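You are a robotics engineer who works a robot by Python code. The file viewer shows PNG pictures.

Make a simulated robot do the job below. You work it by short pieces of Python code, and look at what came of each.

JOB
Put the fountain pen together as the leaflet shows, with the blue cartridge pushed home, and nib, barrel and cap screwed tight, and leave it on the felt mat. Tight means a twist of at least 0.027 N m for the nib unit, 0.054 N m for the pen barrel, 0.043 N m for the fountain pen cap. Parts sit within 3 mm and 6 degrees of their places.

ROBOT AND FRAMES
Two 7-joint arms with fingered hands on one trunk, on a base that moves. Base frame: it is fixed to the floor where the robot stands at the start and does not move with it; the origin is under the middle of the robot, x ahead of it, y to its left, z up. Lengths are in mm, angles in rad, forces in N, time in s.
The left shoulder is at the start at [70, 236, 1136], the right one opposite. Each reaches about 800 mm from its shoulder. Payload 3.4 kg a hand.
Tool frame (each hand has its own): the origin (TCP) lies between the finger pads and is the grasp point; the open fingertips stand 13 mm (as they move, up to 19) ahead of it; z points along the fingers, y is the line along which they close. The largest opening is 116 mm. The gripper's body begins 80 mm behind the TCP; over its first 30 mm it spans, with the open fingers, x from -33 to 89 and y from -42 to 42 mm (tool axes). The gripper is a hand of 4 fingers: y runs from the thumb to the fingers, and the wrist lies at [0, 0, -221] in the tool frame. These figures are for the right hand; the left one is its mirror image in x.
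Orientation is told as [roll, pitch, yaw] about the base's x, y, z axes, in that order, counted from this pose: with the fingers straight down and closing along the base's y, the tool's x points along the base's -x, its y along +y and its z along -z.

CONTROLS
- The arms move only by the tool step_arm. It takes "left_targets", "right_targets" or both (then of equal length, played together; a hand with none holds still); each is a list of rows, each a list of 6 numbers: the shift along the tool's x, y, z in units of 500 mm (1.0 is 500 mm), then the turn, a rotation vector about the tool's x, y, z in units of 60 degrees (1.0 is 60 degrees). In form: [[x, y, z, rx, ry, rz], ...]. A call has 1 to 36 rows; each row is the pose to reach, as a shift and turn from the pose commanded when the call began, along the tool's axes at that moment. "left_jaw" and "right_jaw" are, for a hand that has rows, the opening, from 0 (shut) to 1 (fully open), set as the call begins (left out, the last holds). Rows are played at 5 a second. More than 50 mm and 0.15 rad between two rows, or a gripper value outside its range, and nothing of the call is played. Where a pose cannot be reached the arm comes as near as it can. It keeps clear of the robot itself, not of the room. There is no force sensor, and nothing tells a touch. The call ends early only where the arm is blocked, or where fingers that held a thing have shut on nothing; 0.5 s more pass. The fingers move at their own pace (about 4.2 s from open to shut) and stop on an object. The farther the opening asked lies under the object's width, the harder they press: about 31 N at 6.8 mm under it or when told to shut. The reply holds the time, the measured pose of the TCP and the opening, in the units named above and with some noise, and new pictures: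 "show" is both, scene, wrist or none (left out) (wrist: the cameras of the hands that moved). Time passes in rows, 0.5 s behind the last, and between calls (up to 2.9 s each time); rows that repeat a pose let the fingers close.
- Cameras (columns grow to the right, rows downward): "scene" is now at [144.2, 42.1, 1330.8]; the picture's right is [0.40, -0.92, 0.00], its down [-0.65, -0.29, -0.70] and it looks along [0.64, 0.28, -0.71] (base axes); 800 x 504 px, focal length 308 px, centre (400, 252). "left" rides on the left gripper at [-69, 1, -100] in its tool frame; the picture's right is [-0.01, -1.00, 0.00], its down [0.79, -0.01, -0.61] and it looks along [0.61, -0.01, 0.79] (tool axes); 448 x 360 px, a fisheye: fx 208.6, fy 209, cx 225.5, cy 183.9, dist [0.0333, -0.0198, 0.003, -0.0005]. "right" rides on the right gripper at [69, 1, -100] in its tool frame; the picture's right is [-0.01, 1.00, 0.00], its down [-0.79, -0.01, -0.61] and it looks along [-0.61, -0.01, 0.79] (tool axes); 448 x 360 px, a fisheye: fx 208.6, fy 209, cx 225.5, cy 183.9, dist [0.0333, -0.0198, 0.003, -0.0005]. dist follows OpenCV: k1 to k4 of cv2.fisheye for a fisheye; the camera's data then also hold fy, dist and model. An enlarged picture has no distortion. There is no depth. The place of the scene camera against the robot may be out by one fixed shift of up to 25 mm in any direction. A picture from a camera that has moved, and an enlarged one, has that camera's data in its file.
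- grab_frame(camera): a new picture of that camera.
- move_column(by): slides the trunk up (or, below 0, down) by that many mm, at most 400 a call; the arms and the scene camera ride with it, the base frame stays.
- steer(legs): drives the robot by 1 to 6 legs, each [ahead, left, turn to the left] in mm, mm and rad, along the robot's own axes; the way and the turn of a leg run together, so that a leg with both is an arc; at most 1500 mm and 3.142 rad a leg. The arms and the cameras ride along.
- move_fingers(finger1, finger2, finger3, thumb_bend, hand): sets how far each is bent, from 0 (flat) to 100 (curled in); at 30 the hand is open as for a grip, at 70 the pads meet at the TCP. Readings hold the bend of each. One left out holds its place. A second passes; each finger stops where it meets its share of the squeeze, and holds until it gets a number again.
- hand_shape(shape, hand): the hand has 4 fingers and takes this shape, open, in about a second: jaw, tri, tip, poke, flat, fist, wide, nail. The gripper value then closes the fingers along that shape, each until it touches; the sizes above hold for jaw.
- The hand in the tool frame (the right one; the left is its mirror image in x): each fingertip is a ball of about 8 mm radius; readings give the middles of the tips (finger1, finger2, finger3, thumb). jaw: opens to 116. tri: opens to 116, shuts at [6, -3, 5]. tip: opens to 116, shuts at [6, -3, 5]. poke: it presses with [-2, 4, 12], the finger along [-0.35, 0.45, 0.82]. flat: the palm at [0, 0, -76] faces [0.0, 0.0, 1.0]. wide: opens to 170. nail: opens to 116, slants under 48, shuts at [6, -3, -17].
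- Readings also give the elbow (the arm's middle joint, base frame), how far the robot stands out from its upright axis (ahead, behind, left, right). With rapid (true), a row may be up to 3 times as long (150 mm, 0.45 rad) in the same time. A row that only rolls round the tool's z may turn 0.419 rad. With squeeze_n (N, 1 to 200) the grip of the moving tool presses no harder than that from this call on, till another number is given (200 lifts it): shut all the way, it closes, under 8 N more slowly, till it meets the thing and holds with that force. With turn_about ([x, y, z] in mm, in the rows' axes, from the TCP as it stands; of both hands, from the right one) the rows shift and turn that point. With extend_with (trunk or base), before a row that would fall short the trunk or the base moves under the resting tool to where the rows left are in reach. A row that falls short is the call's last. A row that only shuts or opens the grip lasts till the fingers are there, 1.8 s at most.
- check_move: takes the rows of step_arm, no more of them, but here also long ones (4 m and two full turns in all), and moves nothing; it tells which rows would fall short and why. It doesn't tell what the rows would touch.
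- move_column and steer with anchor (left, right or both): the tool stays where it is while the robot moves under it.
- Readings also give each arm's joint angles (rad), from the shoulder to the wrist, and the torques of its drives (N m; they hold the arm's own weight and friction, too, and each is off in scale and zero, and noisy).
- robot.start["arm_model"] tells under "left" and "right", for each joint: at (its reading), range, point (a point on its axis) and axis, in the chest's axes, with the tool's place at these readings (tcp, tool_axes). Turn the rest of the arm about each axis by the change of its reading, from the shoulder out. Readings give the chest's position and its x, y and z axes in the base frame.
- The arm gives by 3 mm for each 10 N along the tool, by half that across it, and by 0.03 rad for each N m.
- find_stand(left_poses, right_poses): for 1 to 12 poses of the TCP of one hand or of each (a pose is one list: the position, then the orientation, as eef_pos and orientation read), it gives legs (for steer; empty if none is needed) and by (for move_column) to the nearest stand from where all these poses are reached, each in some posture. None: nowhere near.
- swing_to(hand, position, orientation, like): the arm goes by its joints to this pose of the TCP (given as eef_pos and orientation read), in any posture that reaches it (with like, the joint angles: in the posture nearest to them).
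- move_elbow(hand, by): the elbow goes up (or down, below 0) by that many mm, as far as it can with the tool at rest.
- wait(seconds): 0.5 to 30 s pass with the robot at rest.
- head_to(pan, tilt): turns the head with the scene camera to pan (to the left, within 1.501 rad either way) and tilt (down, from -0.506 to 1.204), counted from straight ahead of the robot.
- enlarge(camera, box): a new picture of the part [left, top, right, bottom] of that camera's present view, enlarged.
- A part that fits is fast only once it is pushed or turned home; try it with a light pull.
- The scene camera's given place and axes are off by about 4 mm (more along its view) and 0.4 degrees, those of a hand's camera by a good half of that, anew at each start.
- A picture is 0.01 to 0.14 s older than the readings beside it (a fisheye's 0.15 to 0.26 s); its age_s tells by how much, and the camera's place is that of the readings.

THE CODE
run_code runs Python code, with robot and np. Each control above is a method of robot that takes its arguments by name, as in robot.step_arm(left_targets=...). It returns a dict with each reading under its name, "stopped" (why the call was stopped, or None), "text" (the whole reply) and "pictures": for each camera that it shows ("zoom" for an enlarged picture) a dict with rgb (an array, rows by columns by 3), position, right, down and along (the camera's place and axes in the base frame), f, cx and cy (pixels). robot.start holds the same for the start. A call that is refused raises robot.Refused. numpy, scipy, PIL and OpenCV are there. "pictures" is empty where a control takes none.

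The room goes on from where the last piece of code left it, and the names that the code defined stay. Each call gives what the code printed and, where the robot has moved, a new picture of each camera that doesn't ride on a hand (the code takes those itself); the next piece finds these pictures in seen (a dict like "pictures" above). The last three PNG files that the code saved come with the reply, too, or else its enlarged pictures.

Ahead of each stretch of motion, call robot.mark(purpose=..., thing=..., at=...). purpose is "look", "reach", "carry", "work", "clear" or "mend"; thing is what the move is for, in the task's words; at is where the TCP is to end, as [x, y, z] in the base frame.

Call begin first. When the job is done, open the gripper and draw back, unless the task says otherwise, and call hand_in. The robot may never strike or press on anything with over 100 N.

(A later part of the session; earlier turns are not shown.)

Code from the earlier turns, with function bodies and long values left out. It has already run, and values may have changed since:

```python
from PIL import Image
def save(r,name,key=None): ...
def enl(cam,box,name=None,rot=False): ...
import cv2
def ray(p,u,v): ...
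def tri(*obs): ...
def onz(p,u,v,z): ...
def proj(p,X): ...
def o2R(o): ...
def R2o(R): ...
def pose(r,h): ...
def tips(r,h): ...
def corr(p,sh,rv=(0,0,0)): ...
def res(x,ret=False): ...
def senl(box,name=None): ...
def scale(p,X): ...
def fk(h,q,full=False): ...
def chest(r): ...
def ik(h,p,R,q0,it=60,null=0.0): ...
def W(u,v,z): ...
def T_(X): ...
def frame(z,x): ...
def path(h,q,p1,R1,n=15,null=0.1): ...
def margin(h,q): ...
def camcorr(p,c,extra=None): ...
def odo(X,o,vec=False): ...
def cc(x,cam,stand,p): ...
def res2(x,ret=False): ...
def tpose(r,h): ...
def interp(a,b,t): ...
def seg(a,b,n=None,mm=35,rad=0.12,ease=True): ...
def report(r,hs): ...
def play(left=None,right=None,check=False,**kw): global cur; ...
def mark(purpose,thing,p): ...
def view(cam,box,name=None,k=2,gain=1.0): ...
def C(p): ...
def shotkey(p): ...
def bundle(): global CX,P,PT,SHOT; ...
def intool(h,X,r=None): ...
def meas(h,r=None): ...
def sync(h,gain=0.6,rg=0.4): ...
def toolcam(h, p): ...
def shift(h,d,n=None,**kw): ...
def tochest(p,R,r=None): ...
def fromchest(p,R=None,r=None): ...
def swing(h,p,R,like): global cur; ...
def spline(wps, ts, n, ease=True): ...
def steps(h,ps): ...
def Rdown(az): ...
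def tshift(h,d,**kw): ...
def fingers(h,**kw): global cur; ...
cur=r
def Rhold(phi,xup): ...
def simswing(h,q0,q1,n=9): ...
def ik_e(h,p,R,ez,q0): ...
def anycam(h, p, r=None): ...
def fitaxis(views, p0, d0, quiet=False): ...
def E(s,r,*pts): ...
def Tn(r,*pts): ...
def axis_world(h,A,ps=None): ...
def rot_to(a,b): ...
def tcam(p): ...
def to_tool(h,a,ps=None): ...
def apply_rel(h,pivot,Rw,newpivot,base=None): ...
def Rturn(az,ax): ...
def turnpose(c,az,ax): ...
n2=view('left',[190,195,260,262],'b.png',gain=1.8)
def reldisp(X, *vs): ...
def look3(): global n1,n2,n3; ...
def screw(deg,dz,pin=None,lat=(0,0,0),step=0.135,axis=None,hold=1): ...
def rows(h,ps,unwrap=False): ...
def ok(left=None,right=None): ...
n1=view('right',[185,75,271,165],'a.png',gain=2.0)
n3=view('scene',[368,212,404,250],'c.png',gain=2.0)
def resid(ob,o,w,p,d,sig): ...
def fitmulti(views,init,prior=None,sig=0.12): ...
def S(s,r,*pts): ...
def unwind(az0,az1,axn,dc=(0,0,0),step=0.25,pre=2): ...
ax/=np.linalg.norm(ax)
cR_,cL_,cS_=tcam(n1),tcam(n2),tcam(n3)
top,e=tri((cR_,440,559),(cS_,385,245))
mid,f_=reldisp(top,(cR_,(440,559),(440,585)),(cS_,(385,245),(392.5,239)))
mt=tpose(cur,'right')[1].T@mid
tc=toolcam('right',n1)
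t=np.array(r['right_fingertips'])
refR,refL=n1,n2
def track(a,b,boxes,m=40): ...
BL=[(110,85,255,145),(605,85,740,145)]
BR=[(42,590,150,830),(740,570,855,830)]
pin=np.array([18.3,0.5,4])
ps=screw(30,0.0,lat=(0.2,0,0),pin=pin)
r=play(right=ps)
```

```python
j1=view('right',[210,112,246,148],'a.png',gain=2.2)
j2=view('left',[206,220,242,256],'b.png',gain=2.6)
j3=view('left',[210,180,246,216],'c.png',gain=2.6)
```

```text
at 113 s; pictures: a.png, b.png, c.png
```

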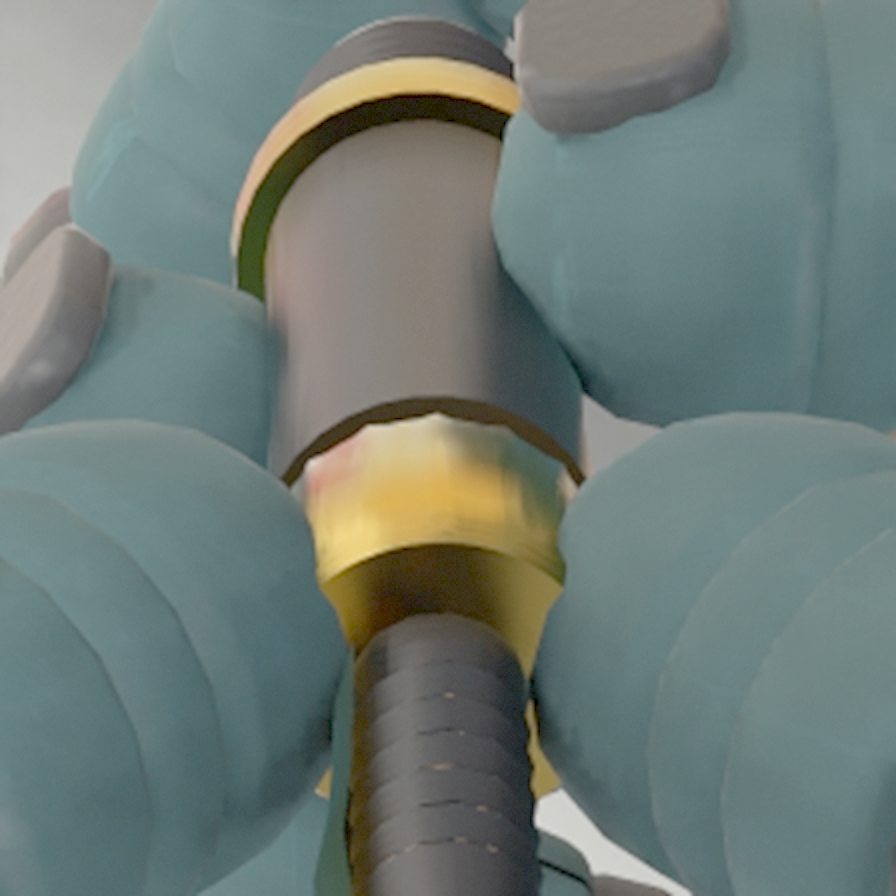

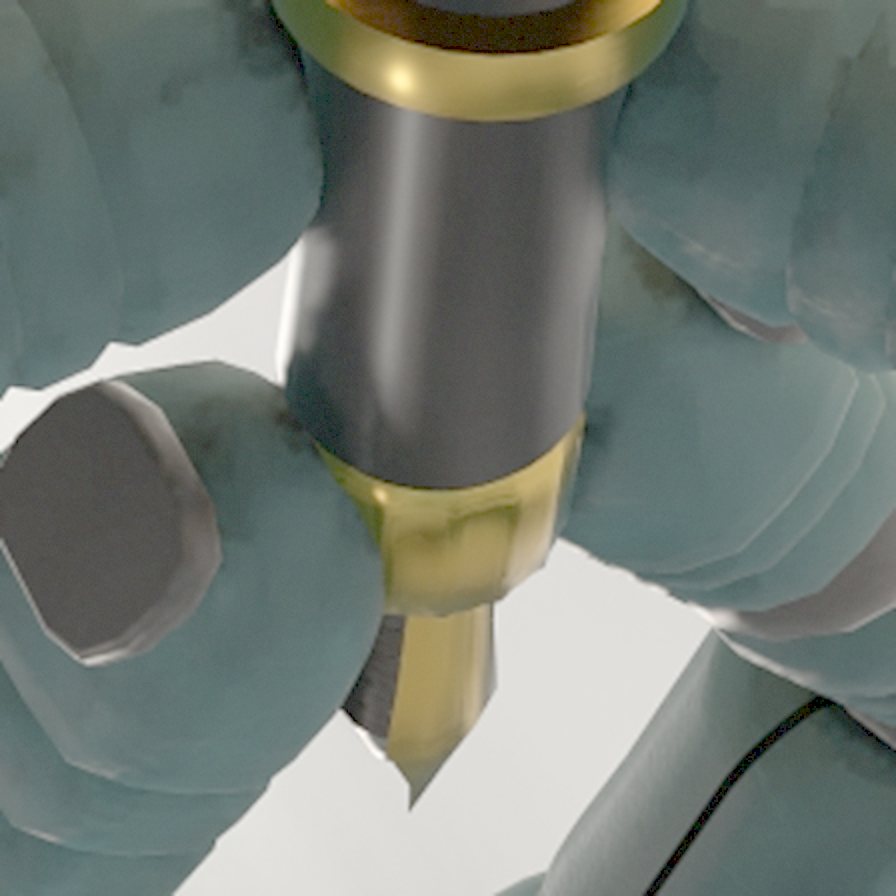

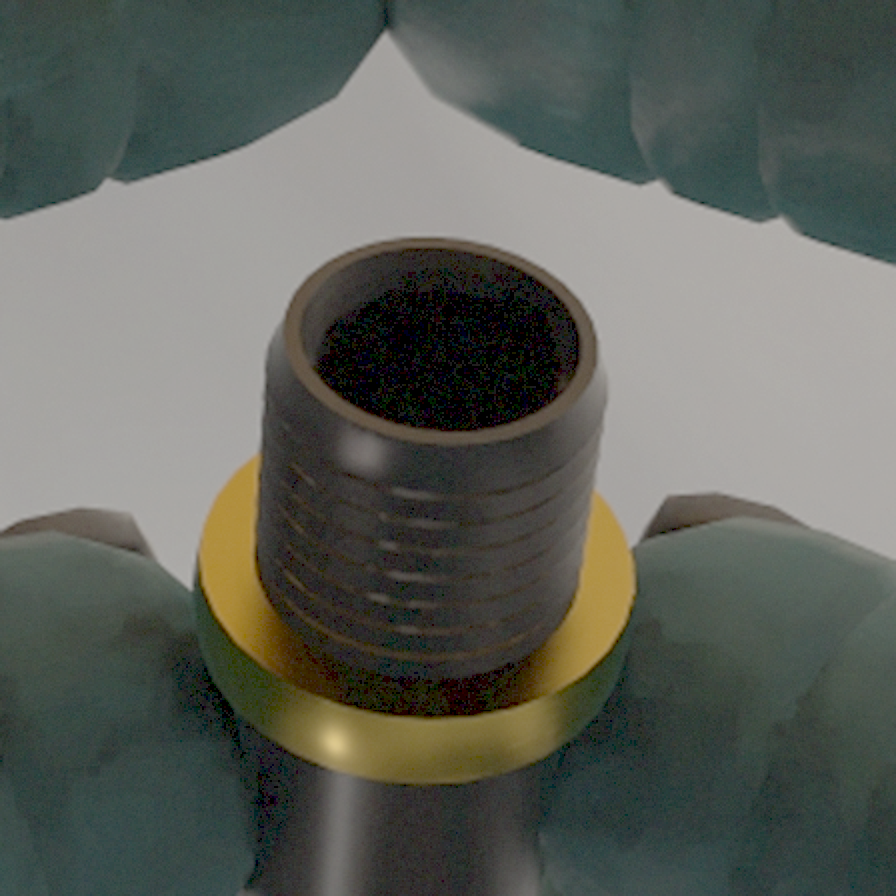

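```python
ps=screw(45,0.15,lat=(0.0,0,0),pin=pin);mark('work','nib unit',ps[-1][0])
r=play(right=ps)
print(r['left_joint torques'],r['left_fingertips']);look3();print(track(refL,n2,BL),track(refR,n1,BR))
def lookj():
    global j1,j2,j3
    j1=view('right',[210,112,246,148],'a.png',gain=2.2)
    j2=view('left',[206,220,242,256],'b.png',gain=2.6)
    j3=view('left',[210,180,246,216],'c.png',gain=2.6)
J0=(j1,j2,j3);lookj()
```

```text
t 115.4 stopped None
right pos [648.26  83.22 942.6 ] err [-0.43 -1.12 -0.41] rot err deg [-0.02  0.2   0.07] gap 4.8 tip [68.0, 72.0, 72.0, 67.0]
  tips [[18.7, 10.0, 5.3], [-19.0, 4.8, 2.1], [-19.6, -5.0, 3.5], [18.5, -10.7, 3.6]]
  q [2.121, 0.18, -2.053, 1.737, -1.11, 1.011, 2.096] tq [10.96, 3.4, 5.1, -4.02, -0.29, 0.25, 0.03] elbow [ 531.51 -218.29 1269.4 ]
[9.66, 2.81, 6.6, 3.45, -0.28, 0.77, -0.08] [[-19.9, 7.4, -18.9], [18.4, 11.9, -18.4], [20.1, -11.3, -17.1], [-19.3, -7.1, -18.5]]
[(13, 2, 0.93), (17, -7, 0.89)] [(-7, 0, 0.69), (-7, 2, 0.92)]
at 115 s; pictures: scene, a.png, b.png, c.png
```

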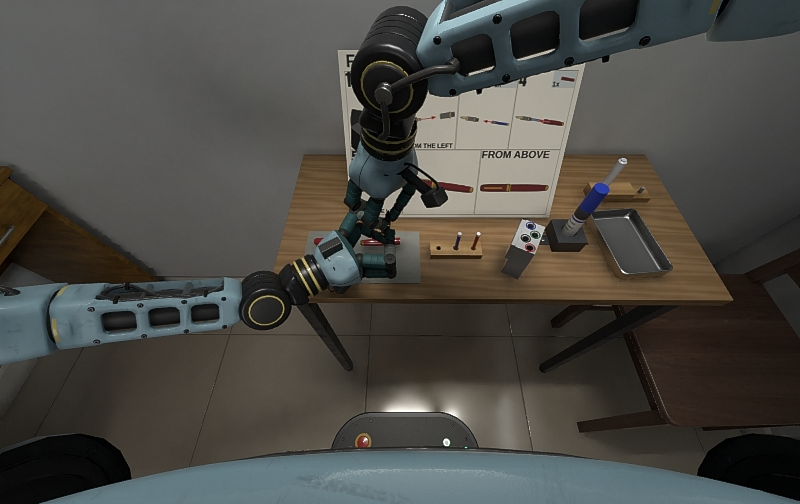

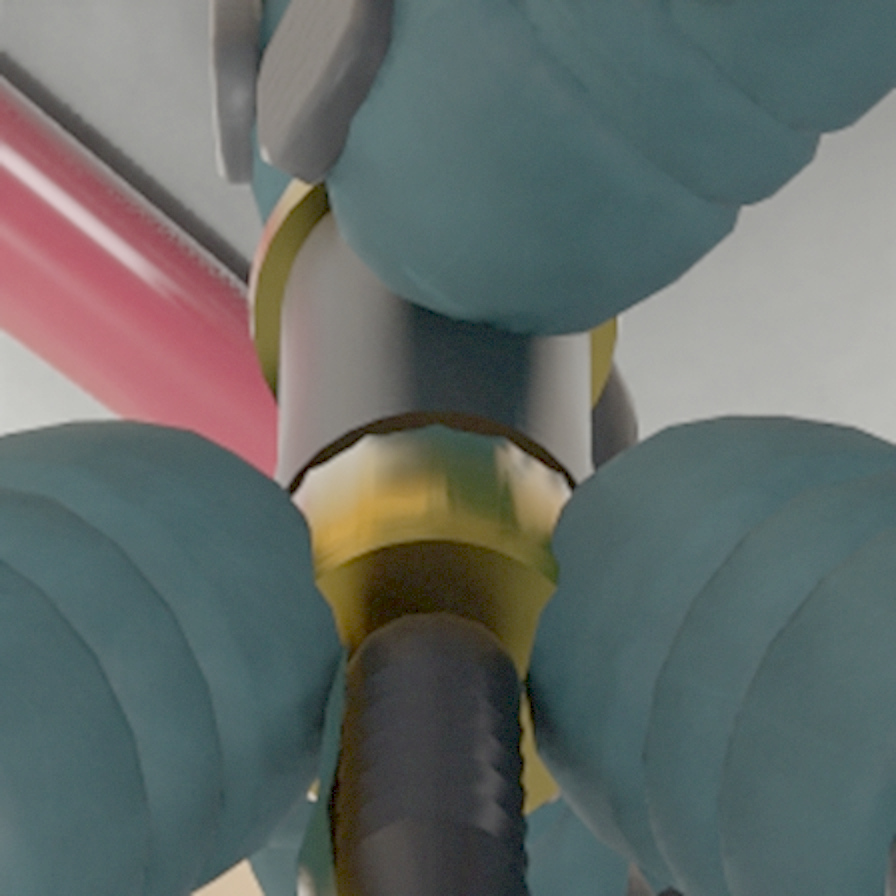

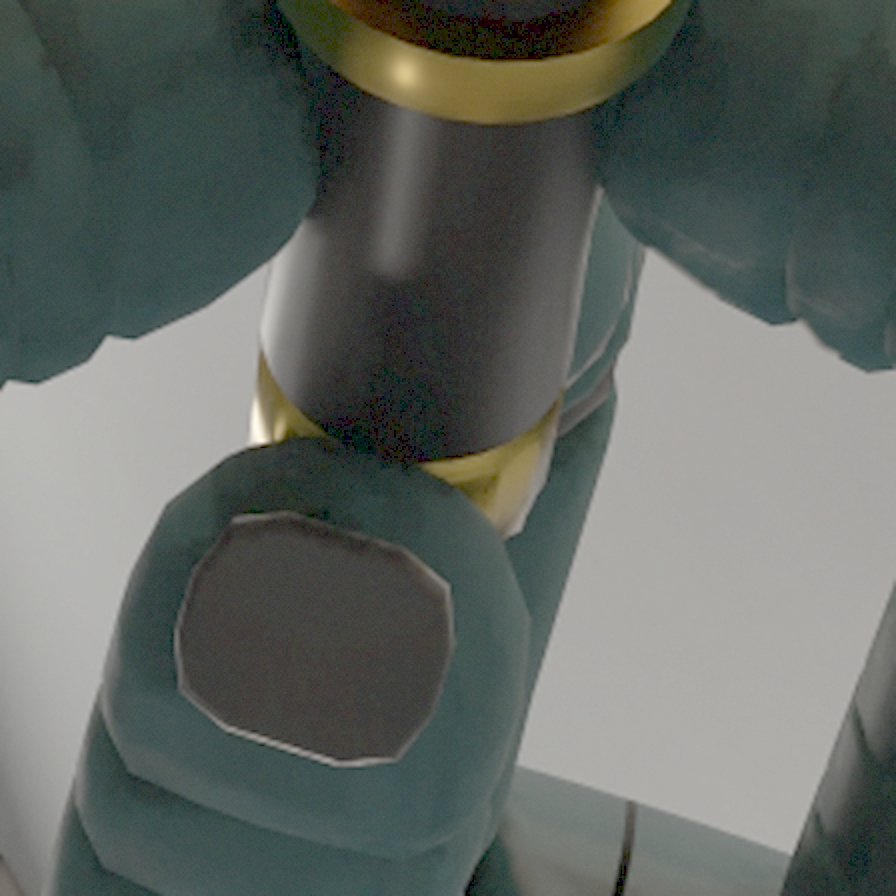

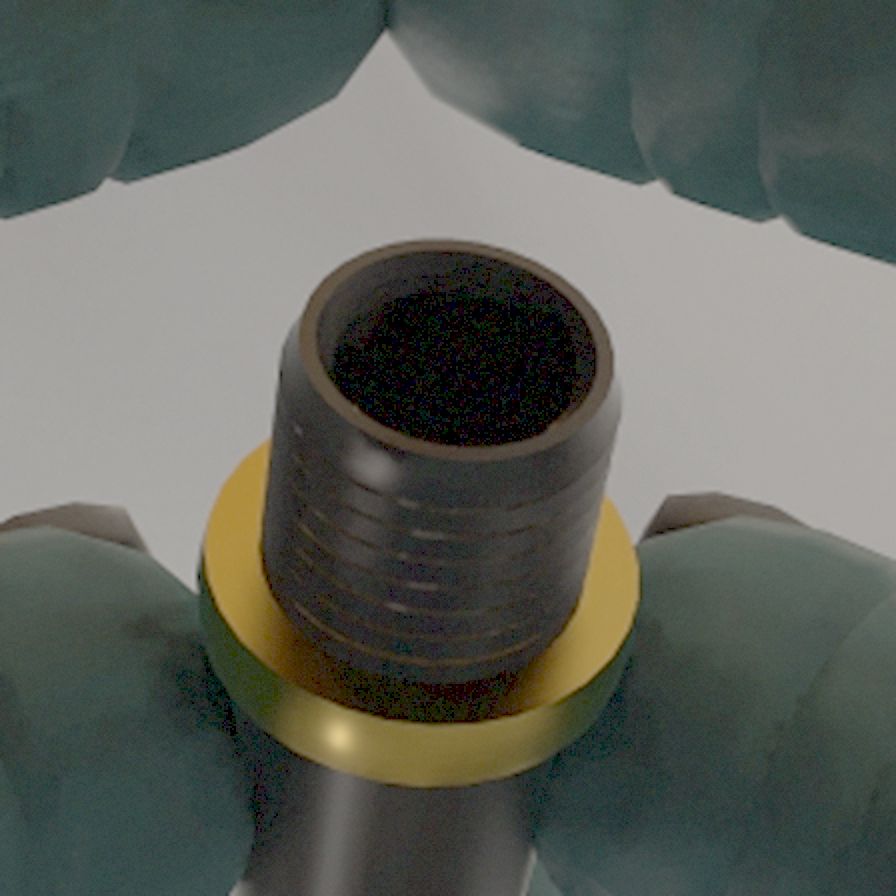

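```python
ps=screw(45,0.1,lat=(0.3,1.5,0),pin=pin);mark('work','nib unit',ps[-1][0])
if ok(right=ps): r=play(right=ps)
print(r['left_joint torques'],r['left_fingertips']);look3();print(track(refL,n2,BL),track(refR,n1,BR))
J1=(j1,j2,j3);lookj()
```

```text
t 117.4 stopped None
right pos [653.2   71.96 943.  ] err [-1.13 -1.29  0.91] rot err deg [-0.01 -0.07  0.23] gap 4.8 tip [68.0, 72.0, 72.0, 67.0]
  tips [[18.7, 10.0, 5.3], [-19.0, 4.8, 2.1], [-19.6, -5.0, 3.5], [18.5, -10.7, 3.6]]
  q [2.243, 0.099, -2.173, 1.731, -0.993, 0.951, 2.829] tq [10.1, 3.47, 4.43, -3.96, -0.2, 0.03, 0.05] elbow [ 515.53 -198.7  1294.9 ]
[10.08, 1.96, 6.88, 3.71, -0.33, 0.79, -0.09] [[-19.9, 7.4, -18.9], [18.4, 11.9, -18.4], [20.1, -11.3, -17.1], [-19.3, -7.1, -18.5]]
[(15, 4, 0.89), (14, -6, 0.87)] [(-5, -2, 0.83), (-8, 3, 0.91)]
at 117 s; pictures: scene, a.png, b.png, c.png
```

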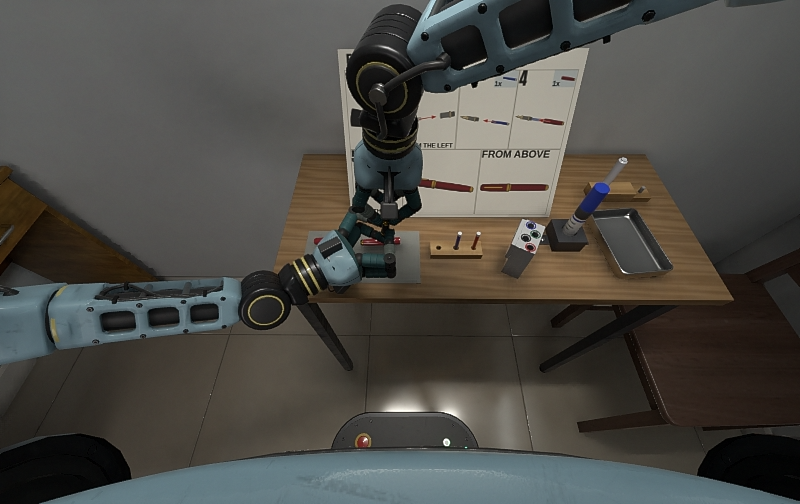

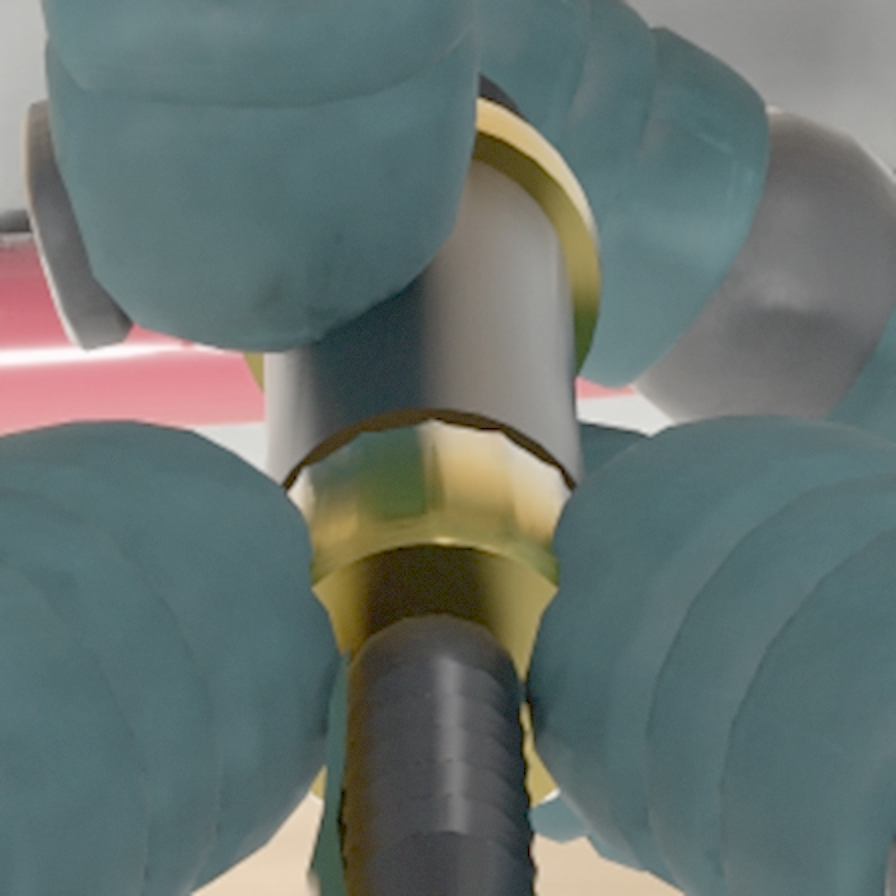

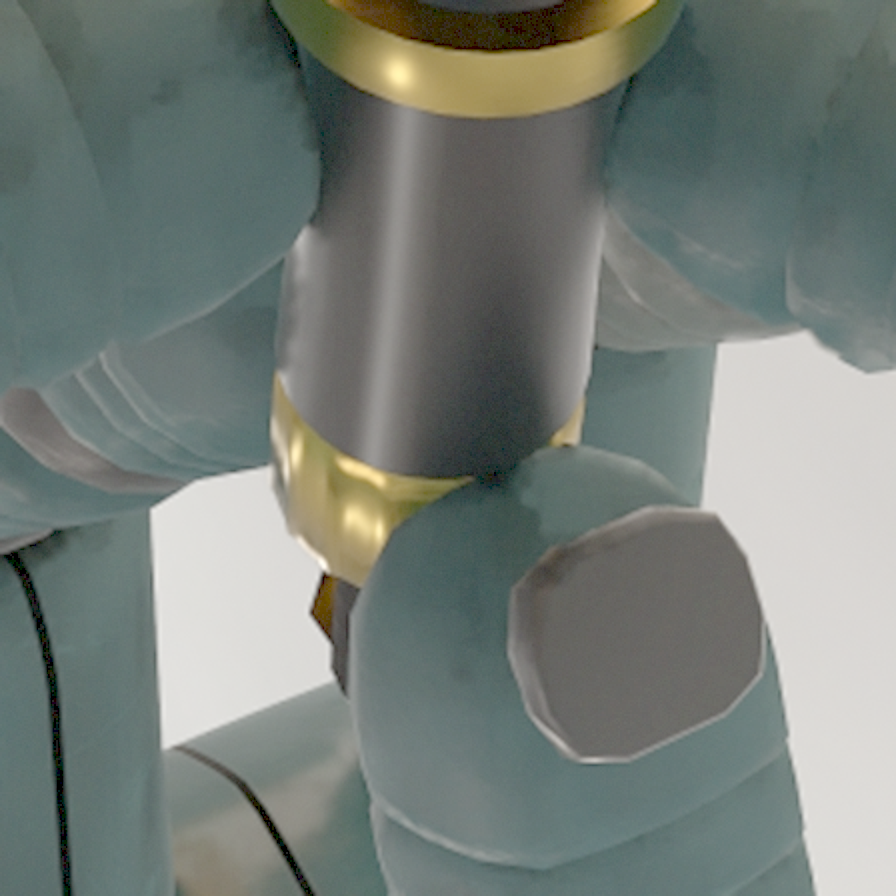

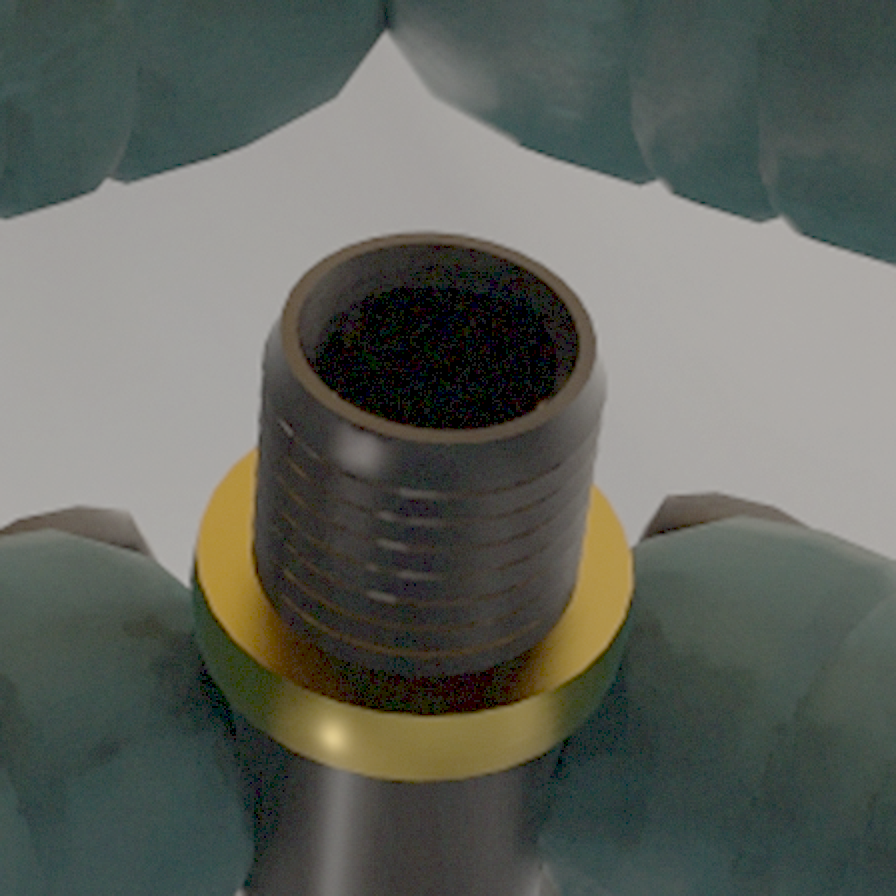

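```python
ps=unwind(-178,35,ax,dc=(-0.5,-0.5,-0.3))
mark('reach','nib unit',ps[-1][0])
if ok(right=ps): r=play(right=ps,right_jaw=21/116,rapid=True)
print(r['left_joint torques'],r['left_fingertips']);look3();print(track(refL,n2,BL))
```

```text
start offset deg [-0. -0.  0.]
t 121.9 stopped None
right pos [618.48  62.56 940.4 ] err [-1.79 -0.03  0.41] rot err deg [-0.05 -0.18  0.11] gap 21.8 tip [63.0, 63.0, 63.0, 62.0]
  tips [[19.2, 19.4, 5.0], [-19.5, 17.8, 5.0], [-19.1, -17.4, 5.6], [18.4, -19.3, 3.9]]
  q [1.852, 0.264, -1.773, 1.735, -1.283, 1.381, -0.768] tq [11.03, 1.61, 6.39, -2.45, -0.03, 0.1, 0.02] elbow [ 551.36 -238.04 1205.  ]
[9.42, 2.12, 6.37, 3.4, -0.33, 0.65, -0.06] [[-19.9, 7.4, -18.9], [18.4, 11.9, -18.4], [20.1, -11.3, -17.1], [-19.3, -7.1, -18.5]]
[(15, 4, 0.92), (12, -6, 0.82)]
at 122 s; pictures: scene, a.png, b.png, c.png
```

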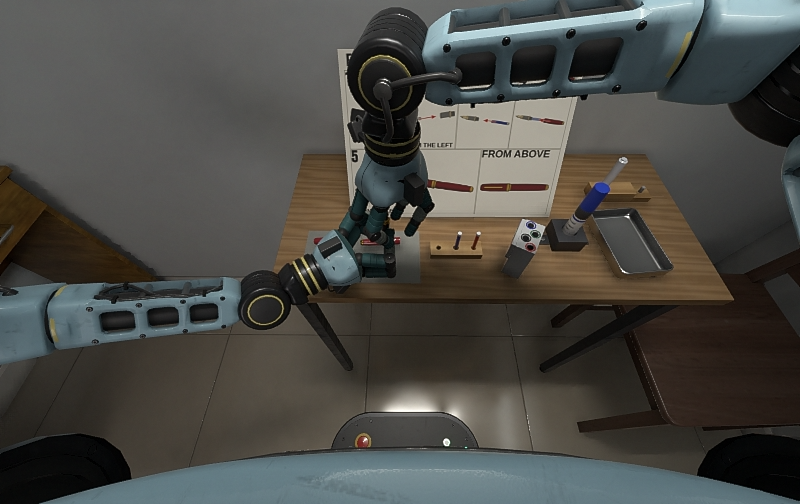

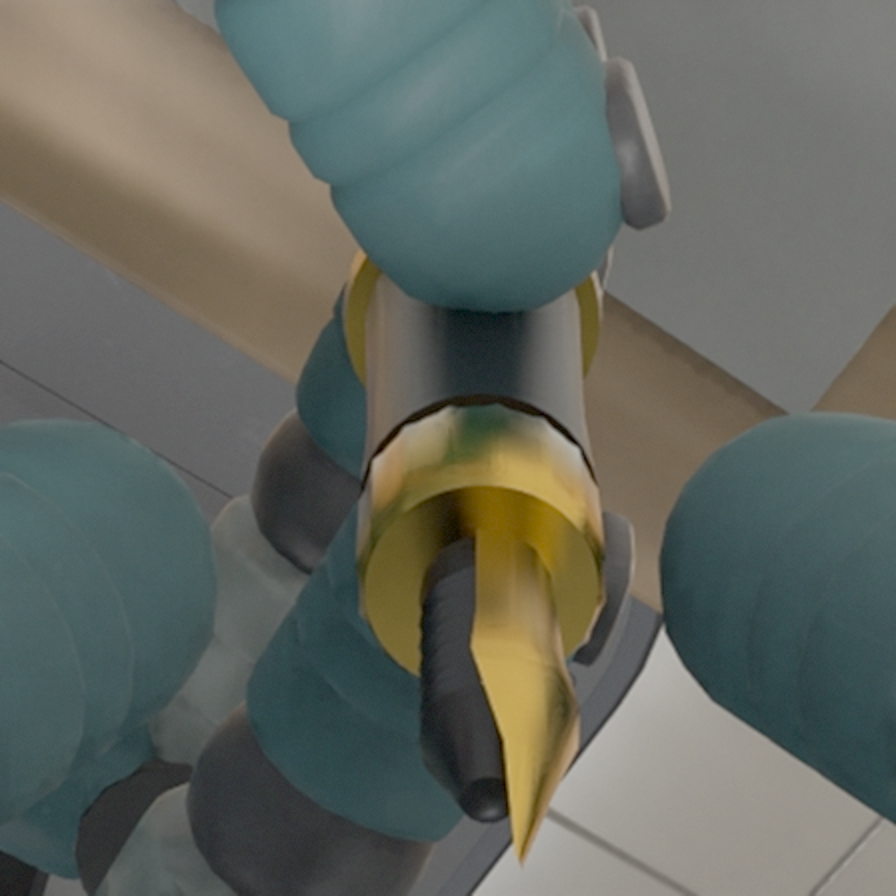

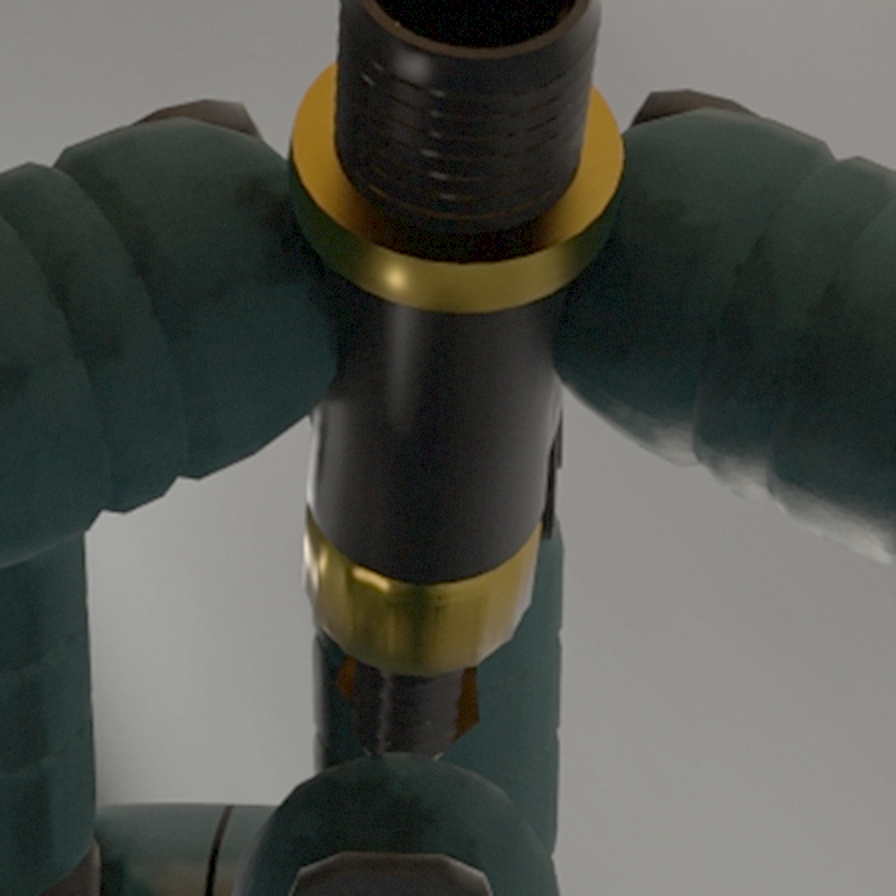

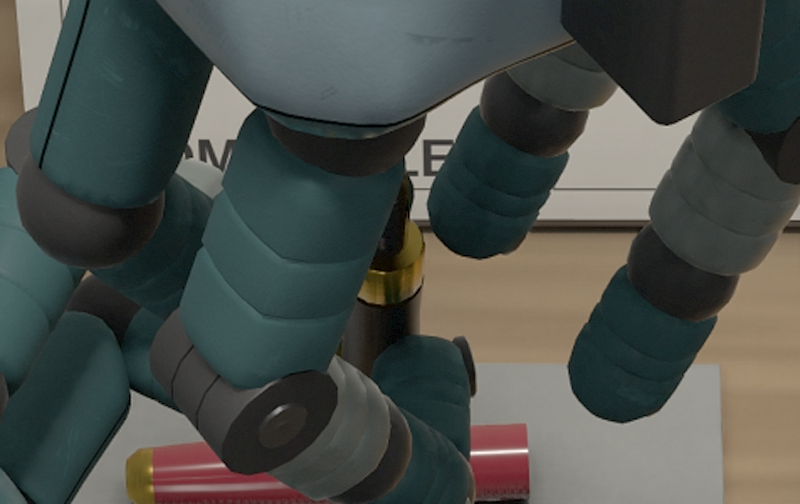

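```python
ps=tshift('right',[0.0,2.0,0.9],n=1);mark('reach','nib unit',ps[-1][0])
r=play(right=ps*5,right_jaw=0,squeeze_n=20)
look3();refR,refL=n1,n2;lookj();J0=(j1,j2,j3)
t=np.array(r['right_fingertips']);pin=np.array([18.6,(t[0,1]+t[3,1])/2*0.7+0.15,4]);print(pin)
ps=screw(85,0.2,lat=(0,-0.3,0),pin=pin);mark('work','nib unit',ps[-1][0])
if ok(right=ps): r=play(right=ps)
print(r['left_joint torques'],r['left_fingertips']);look3();print(track(refL,n2,BL),track(refR,n1,BR));lookj()
def side(name,*ps,gain=2.2):
    Image.fromarray((255*(np.hstack([p['rgb'] for p in ps])/255.)**(1/gain)).astype(np.uint8)).save(name)
side('a.png',J0[0],j1);side('b.png',J0[1],j2);side('c.png',J0[2],j3)
```

```text
t 123.5 stopped None
right pos [620.55  60.35 937.7 ] err [-0.83 -0.63 -1.29] rot err deg [ 0.03 -0.2  -0.07] gap 5.2 tip [68.0, 72.0, 72.0, 67.0]
  tips [[18.9, 10.5, 4.6], [-19.4, 4.5, 4.0], [-19.7, -5.3, 3.1], [19.5, -11.2, 3.7]]
  q [1.85, 0.271, -1.777, 1.737, -1.285, 1.379, -0.768] tq [11.54, 1.71, 6.58, -2.51, -0.05, -0.02, 0.08] elbow [ 552.89 -240.33 1205.8 ]
[18.6  -0.09  4.  ]
t 126.3 stopped None
right pos [624.6   84.24 939.7 ] err [ 0.16 -0.78 -1.08] rot err deg [ 0.2  -0.01 -0.09] gap 5.4 tip [68.0, 72.0, 72.0, 67.0]
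  tips [[18.9, 10.5, 4.6], [-19.4, 4.5, 4.0], [-19.7, -5.3, 3.1], [19.5, -11.2, 3.7]]
  q [1.93, 0.253, -1.861, 1.733, -1.201, 1.192, 0.677] tq [12.34, 3.17, 6.48, -3.04, -0.41, -0.25, -0.04] elbow [ 547.34 -237.23 1223.2 ]
[9.2, 2.06, 5.77, 3.95, -0.39, 0.47, -0.12] [[-19.9, 7.4, -18.9], [18.4, 11.9, -18.4], [20.1, -11.3, -17.1], [-19.3, -7.1, -18.5]]
[(2, 1, 0.88), (7, -4, 0.89)] [(8, 3, 0.94), (0, -1, 0.83)]
at 126 s; pictures: scene, a.png, b.png, c.png
```

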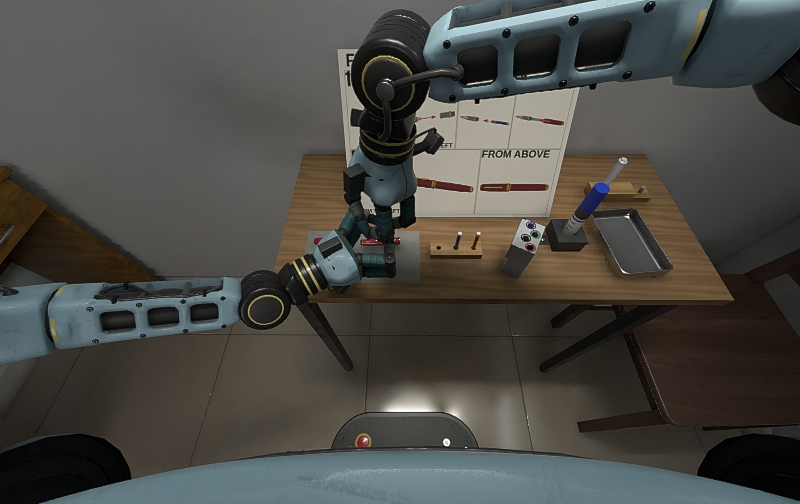

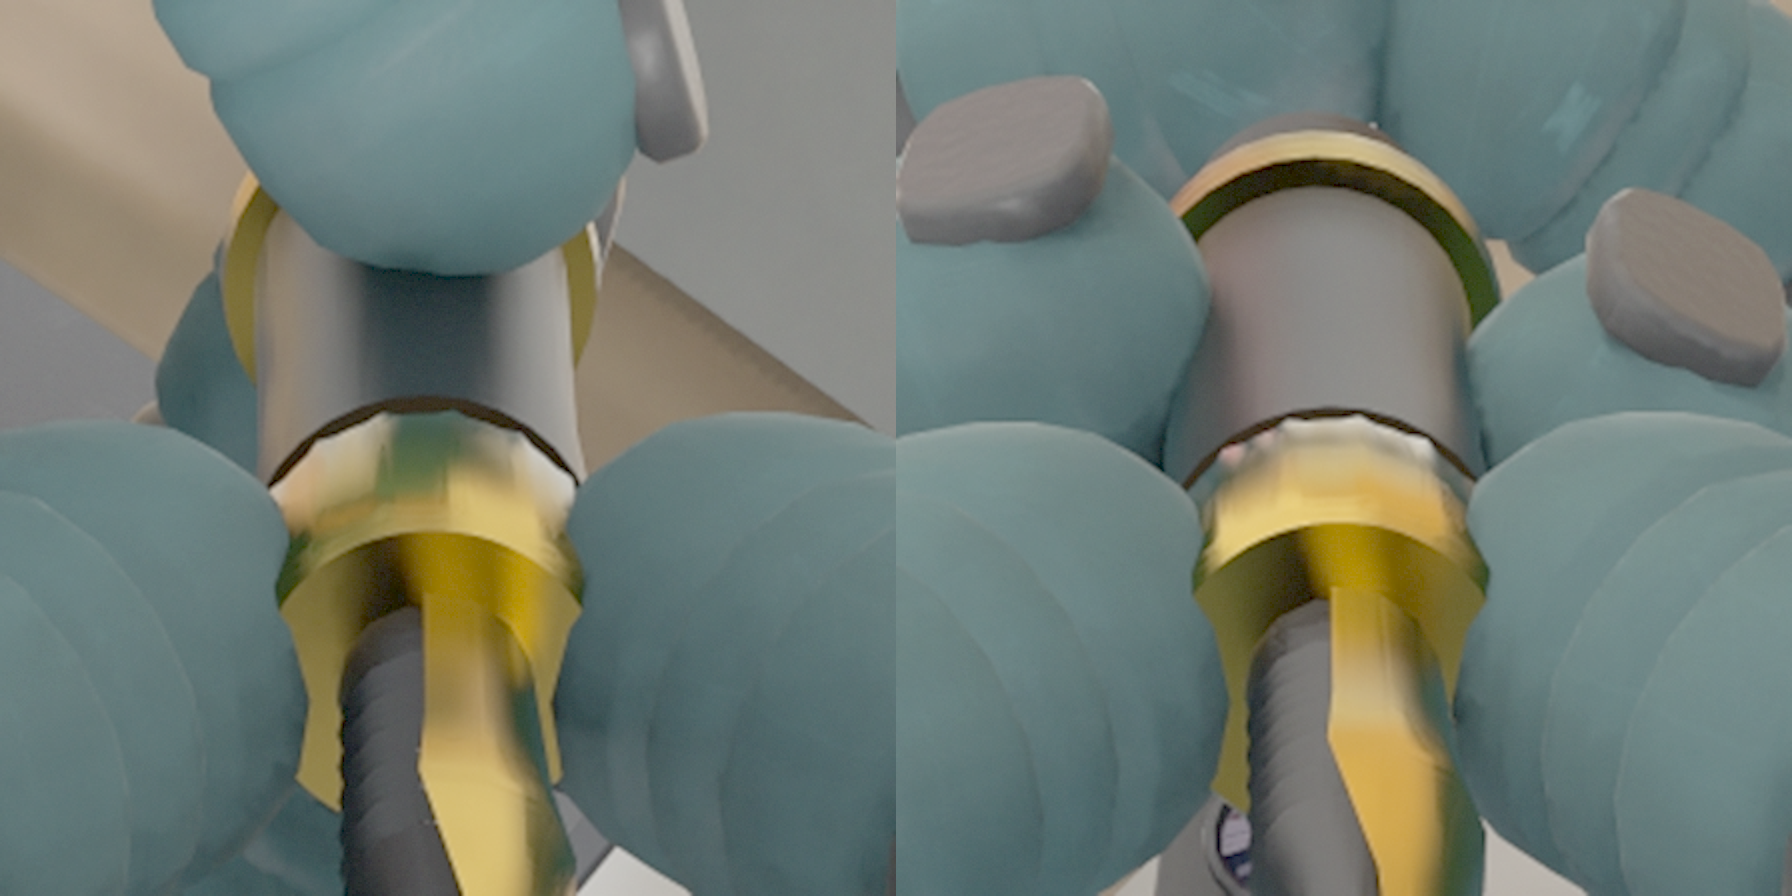

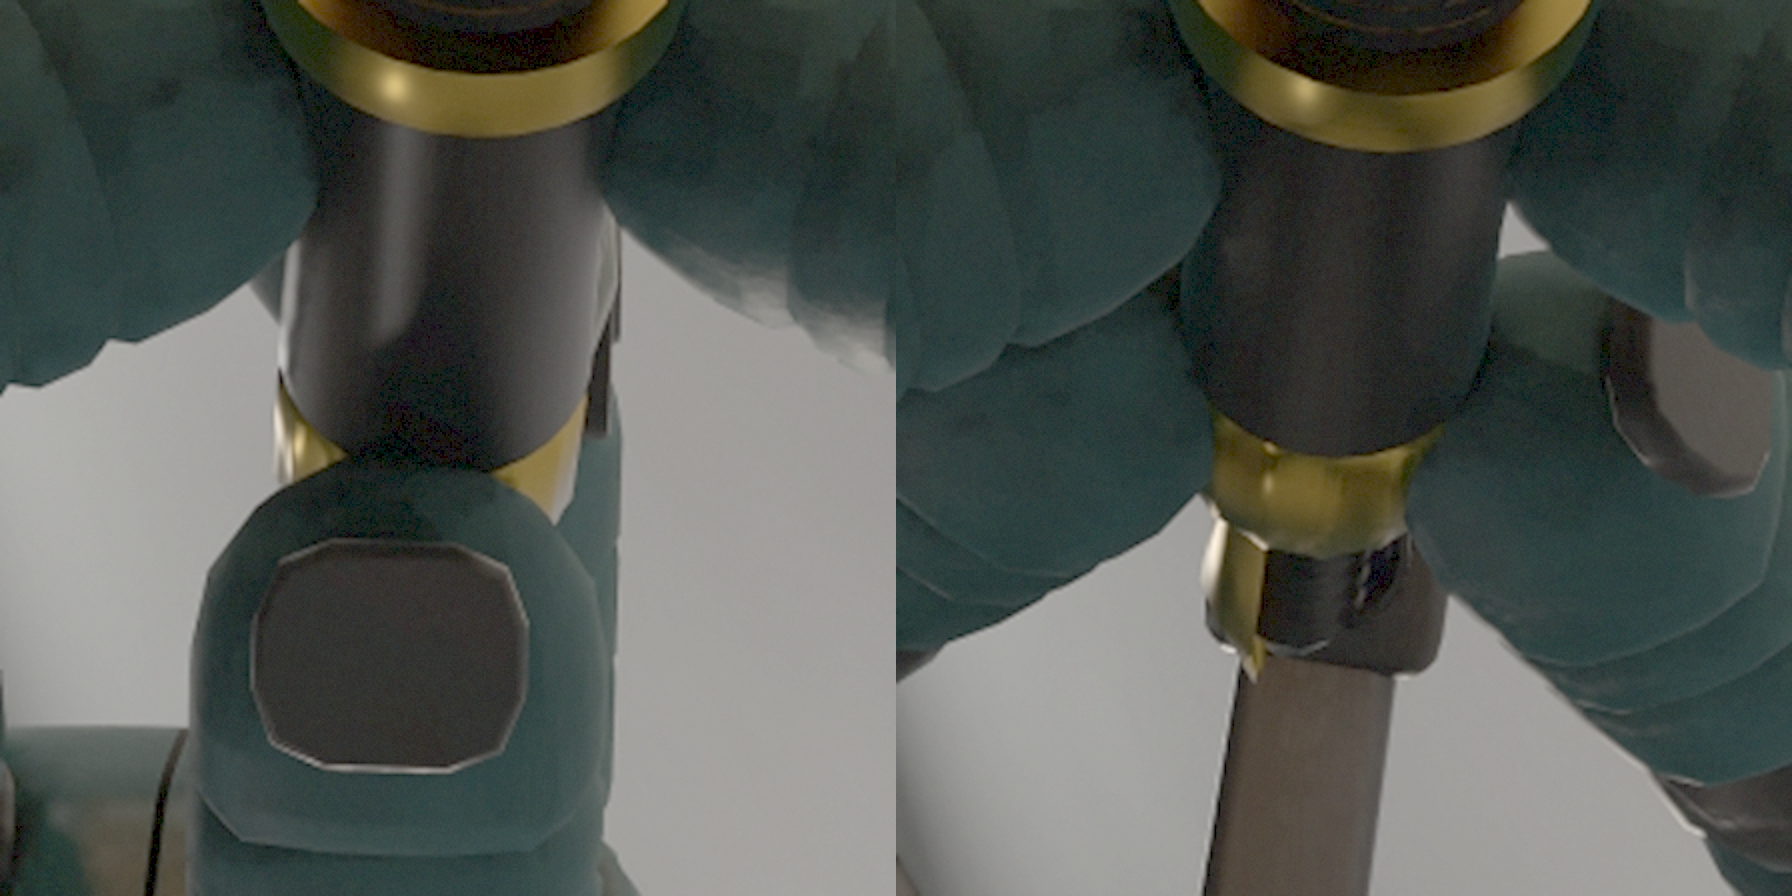

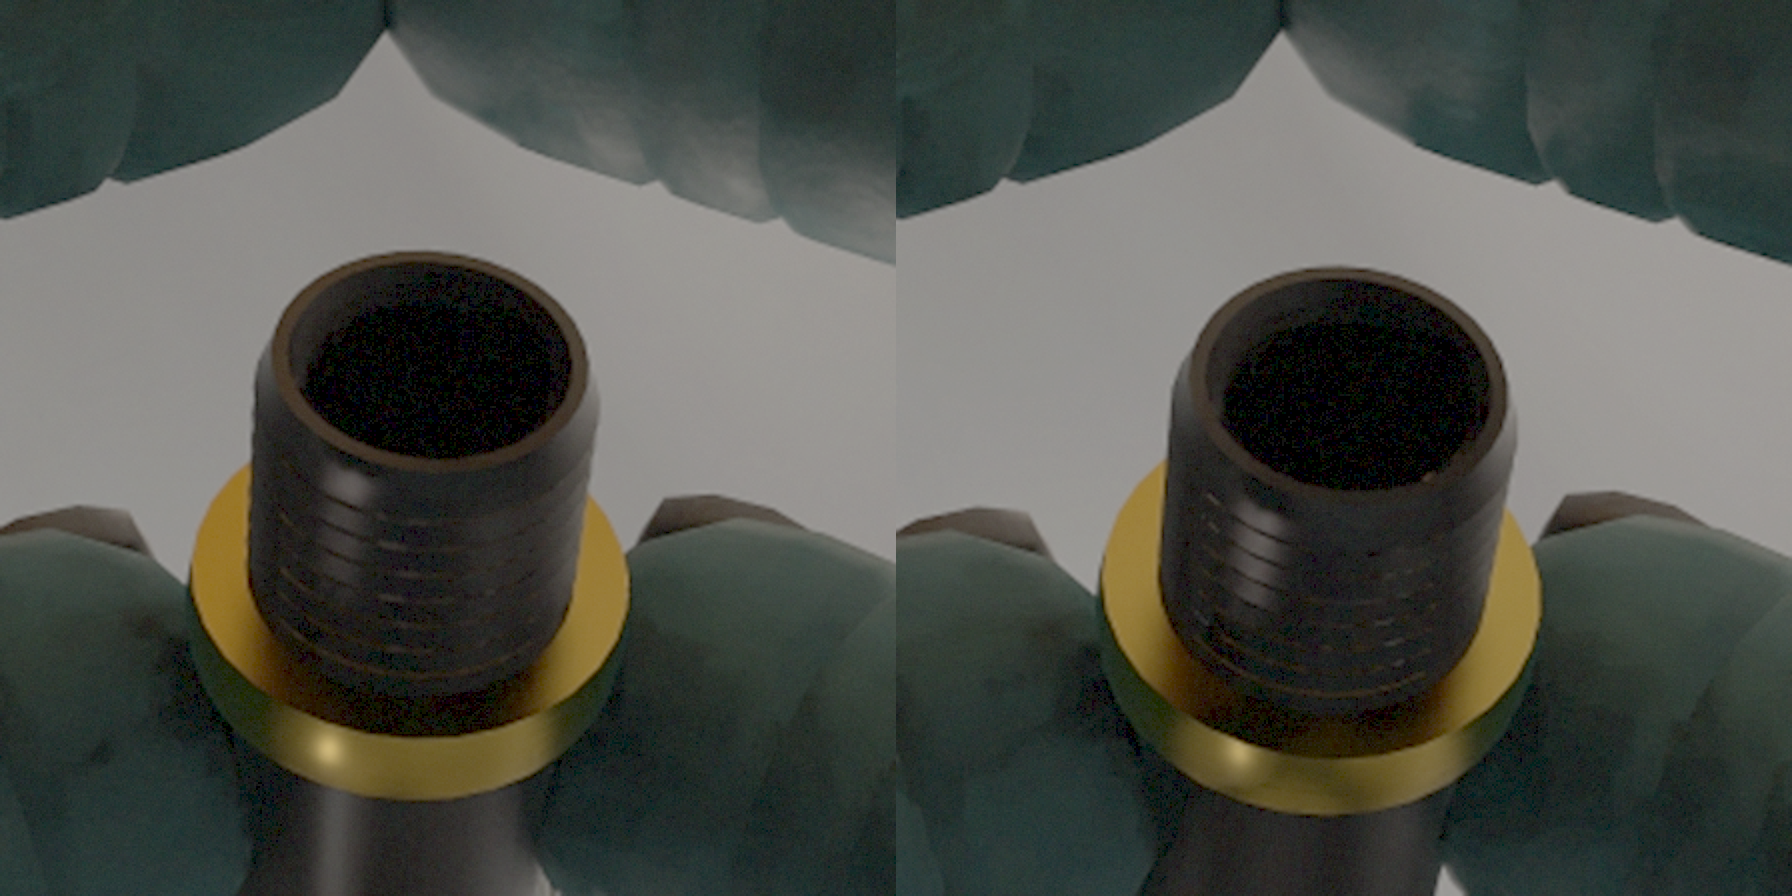

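```python
pin=np.array([18.6,0.3,4])
J0=(j1,j2,j3)
ps=screw(40,0.6,lat=(-1.2,1.8,0),pin=pin);mark('work','nib unit',ps[-1][0])
r=play(right=ps)
print(r['left_joint torques'],r['left_fingertips']);look3();print(track(refL,n2,BL),track(refR,n1,BR));lookj()
side('a.png',J0[0],j1);side('b.png',J0[1],j2);side('c.png',J0[2],j3)
```

```text
t 128.1 stopped None
right pos [633.73  90.18 940.2 ] err [-1.29 -0.72 -0.65] rot err deg [-0.01  0.07  0.12] gap 5.6 tip [69.0, 72.0, 72.0, 67.0]
  tips [[18.5, 9.9, 5.0], [-19.4, 4.5, 4.0], [-19.7, -5.3, 3.1], [19.5, -11.2, 3.7]]
  q [2.009, 0.218, -1.943, 1.735, -1.171, 1.094, 1.372] tq [10.42, 2.52, 5.63, -3.05, -0.07, -0.04, 0.01] elbow [ 540.15 -228.64 1242.9 ]
[10.12, 2.47, 6.99, 3.22, -0.21, 0.72, -0.09] [[-19.9, 7.4, -18.9], [18.4, 11.9, -18.4], [19.4, -12.4, -16.0], [-19.3, -7.1, -18.5]]
[(14, 14, 0.9), (19, -14, 0.83)] [(-1, 4, 0.76), (-6, 2, 0.86)]
at 128 s; pictures: scene, a.png, b.png, c.png
```

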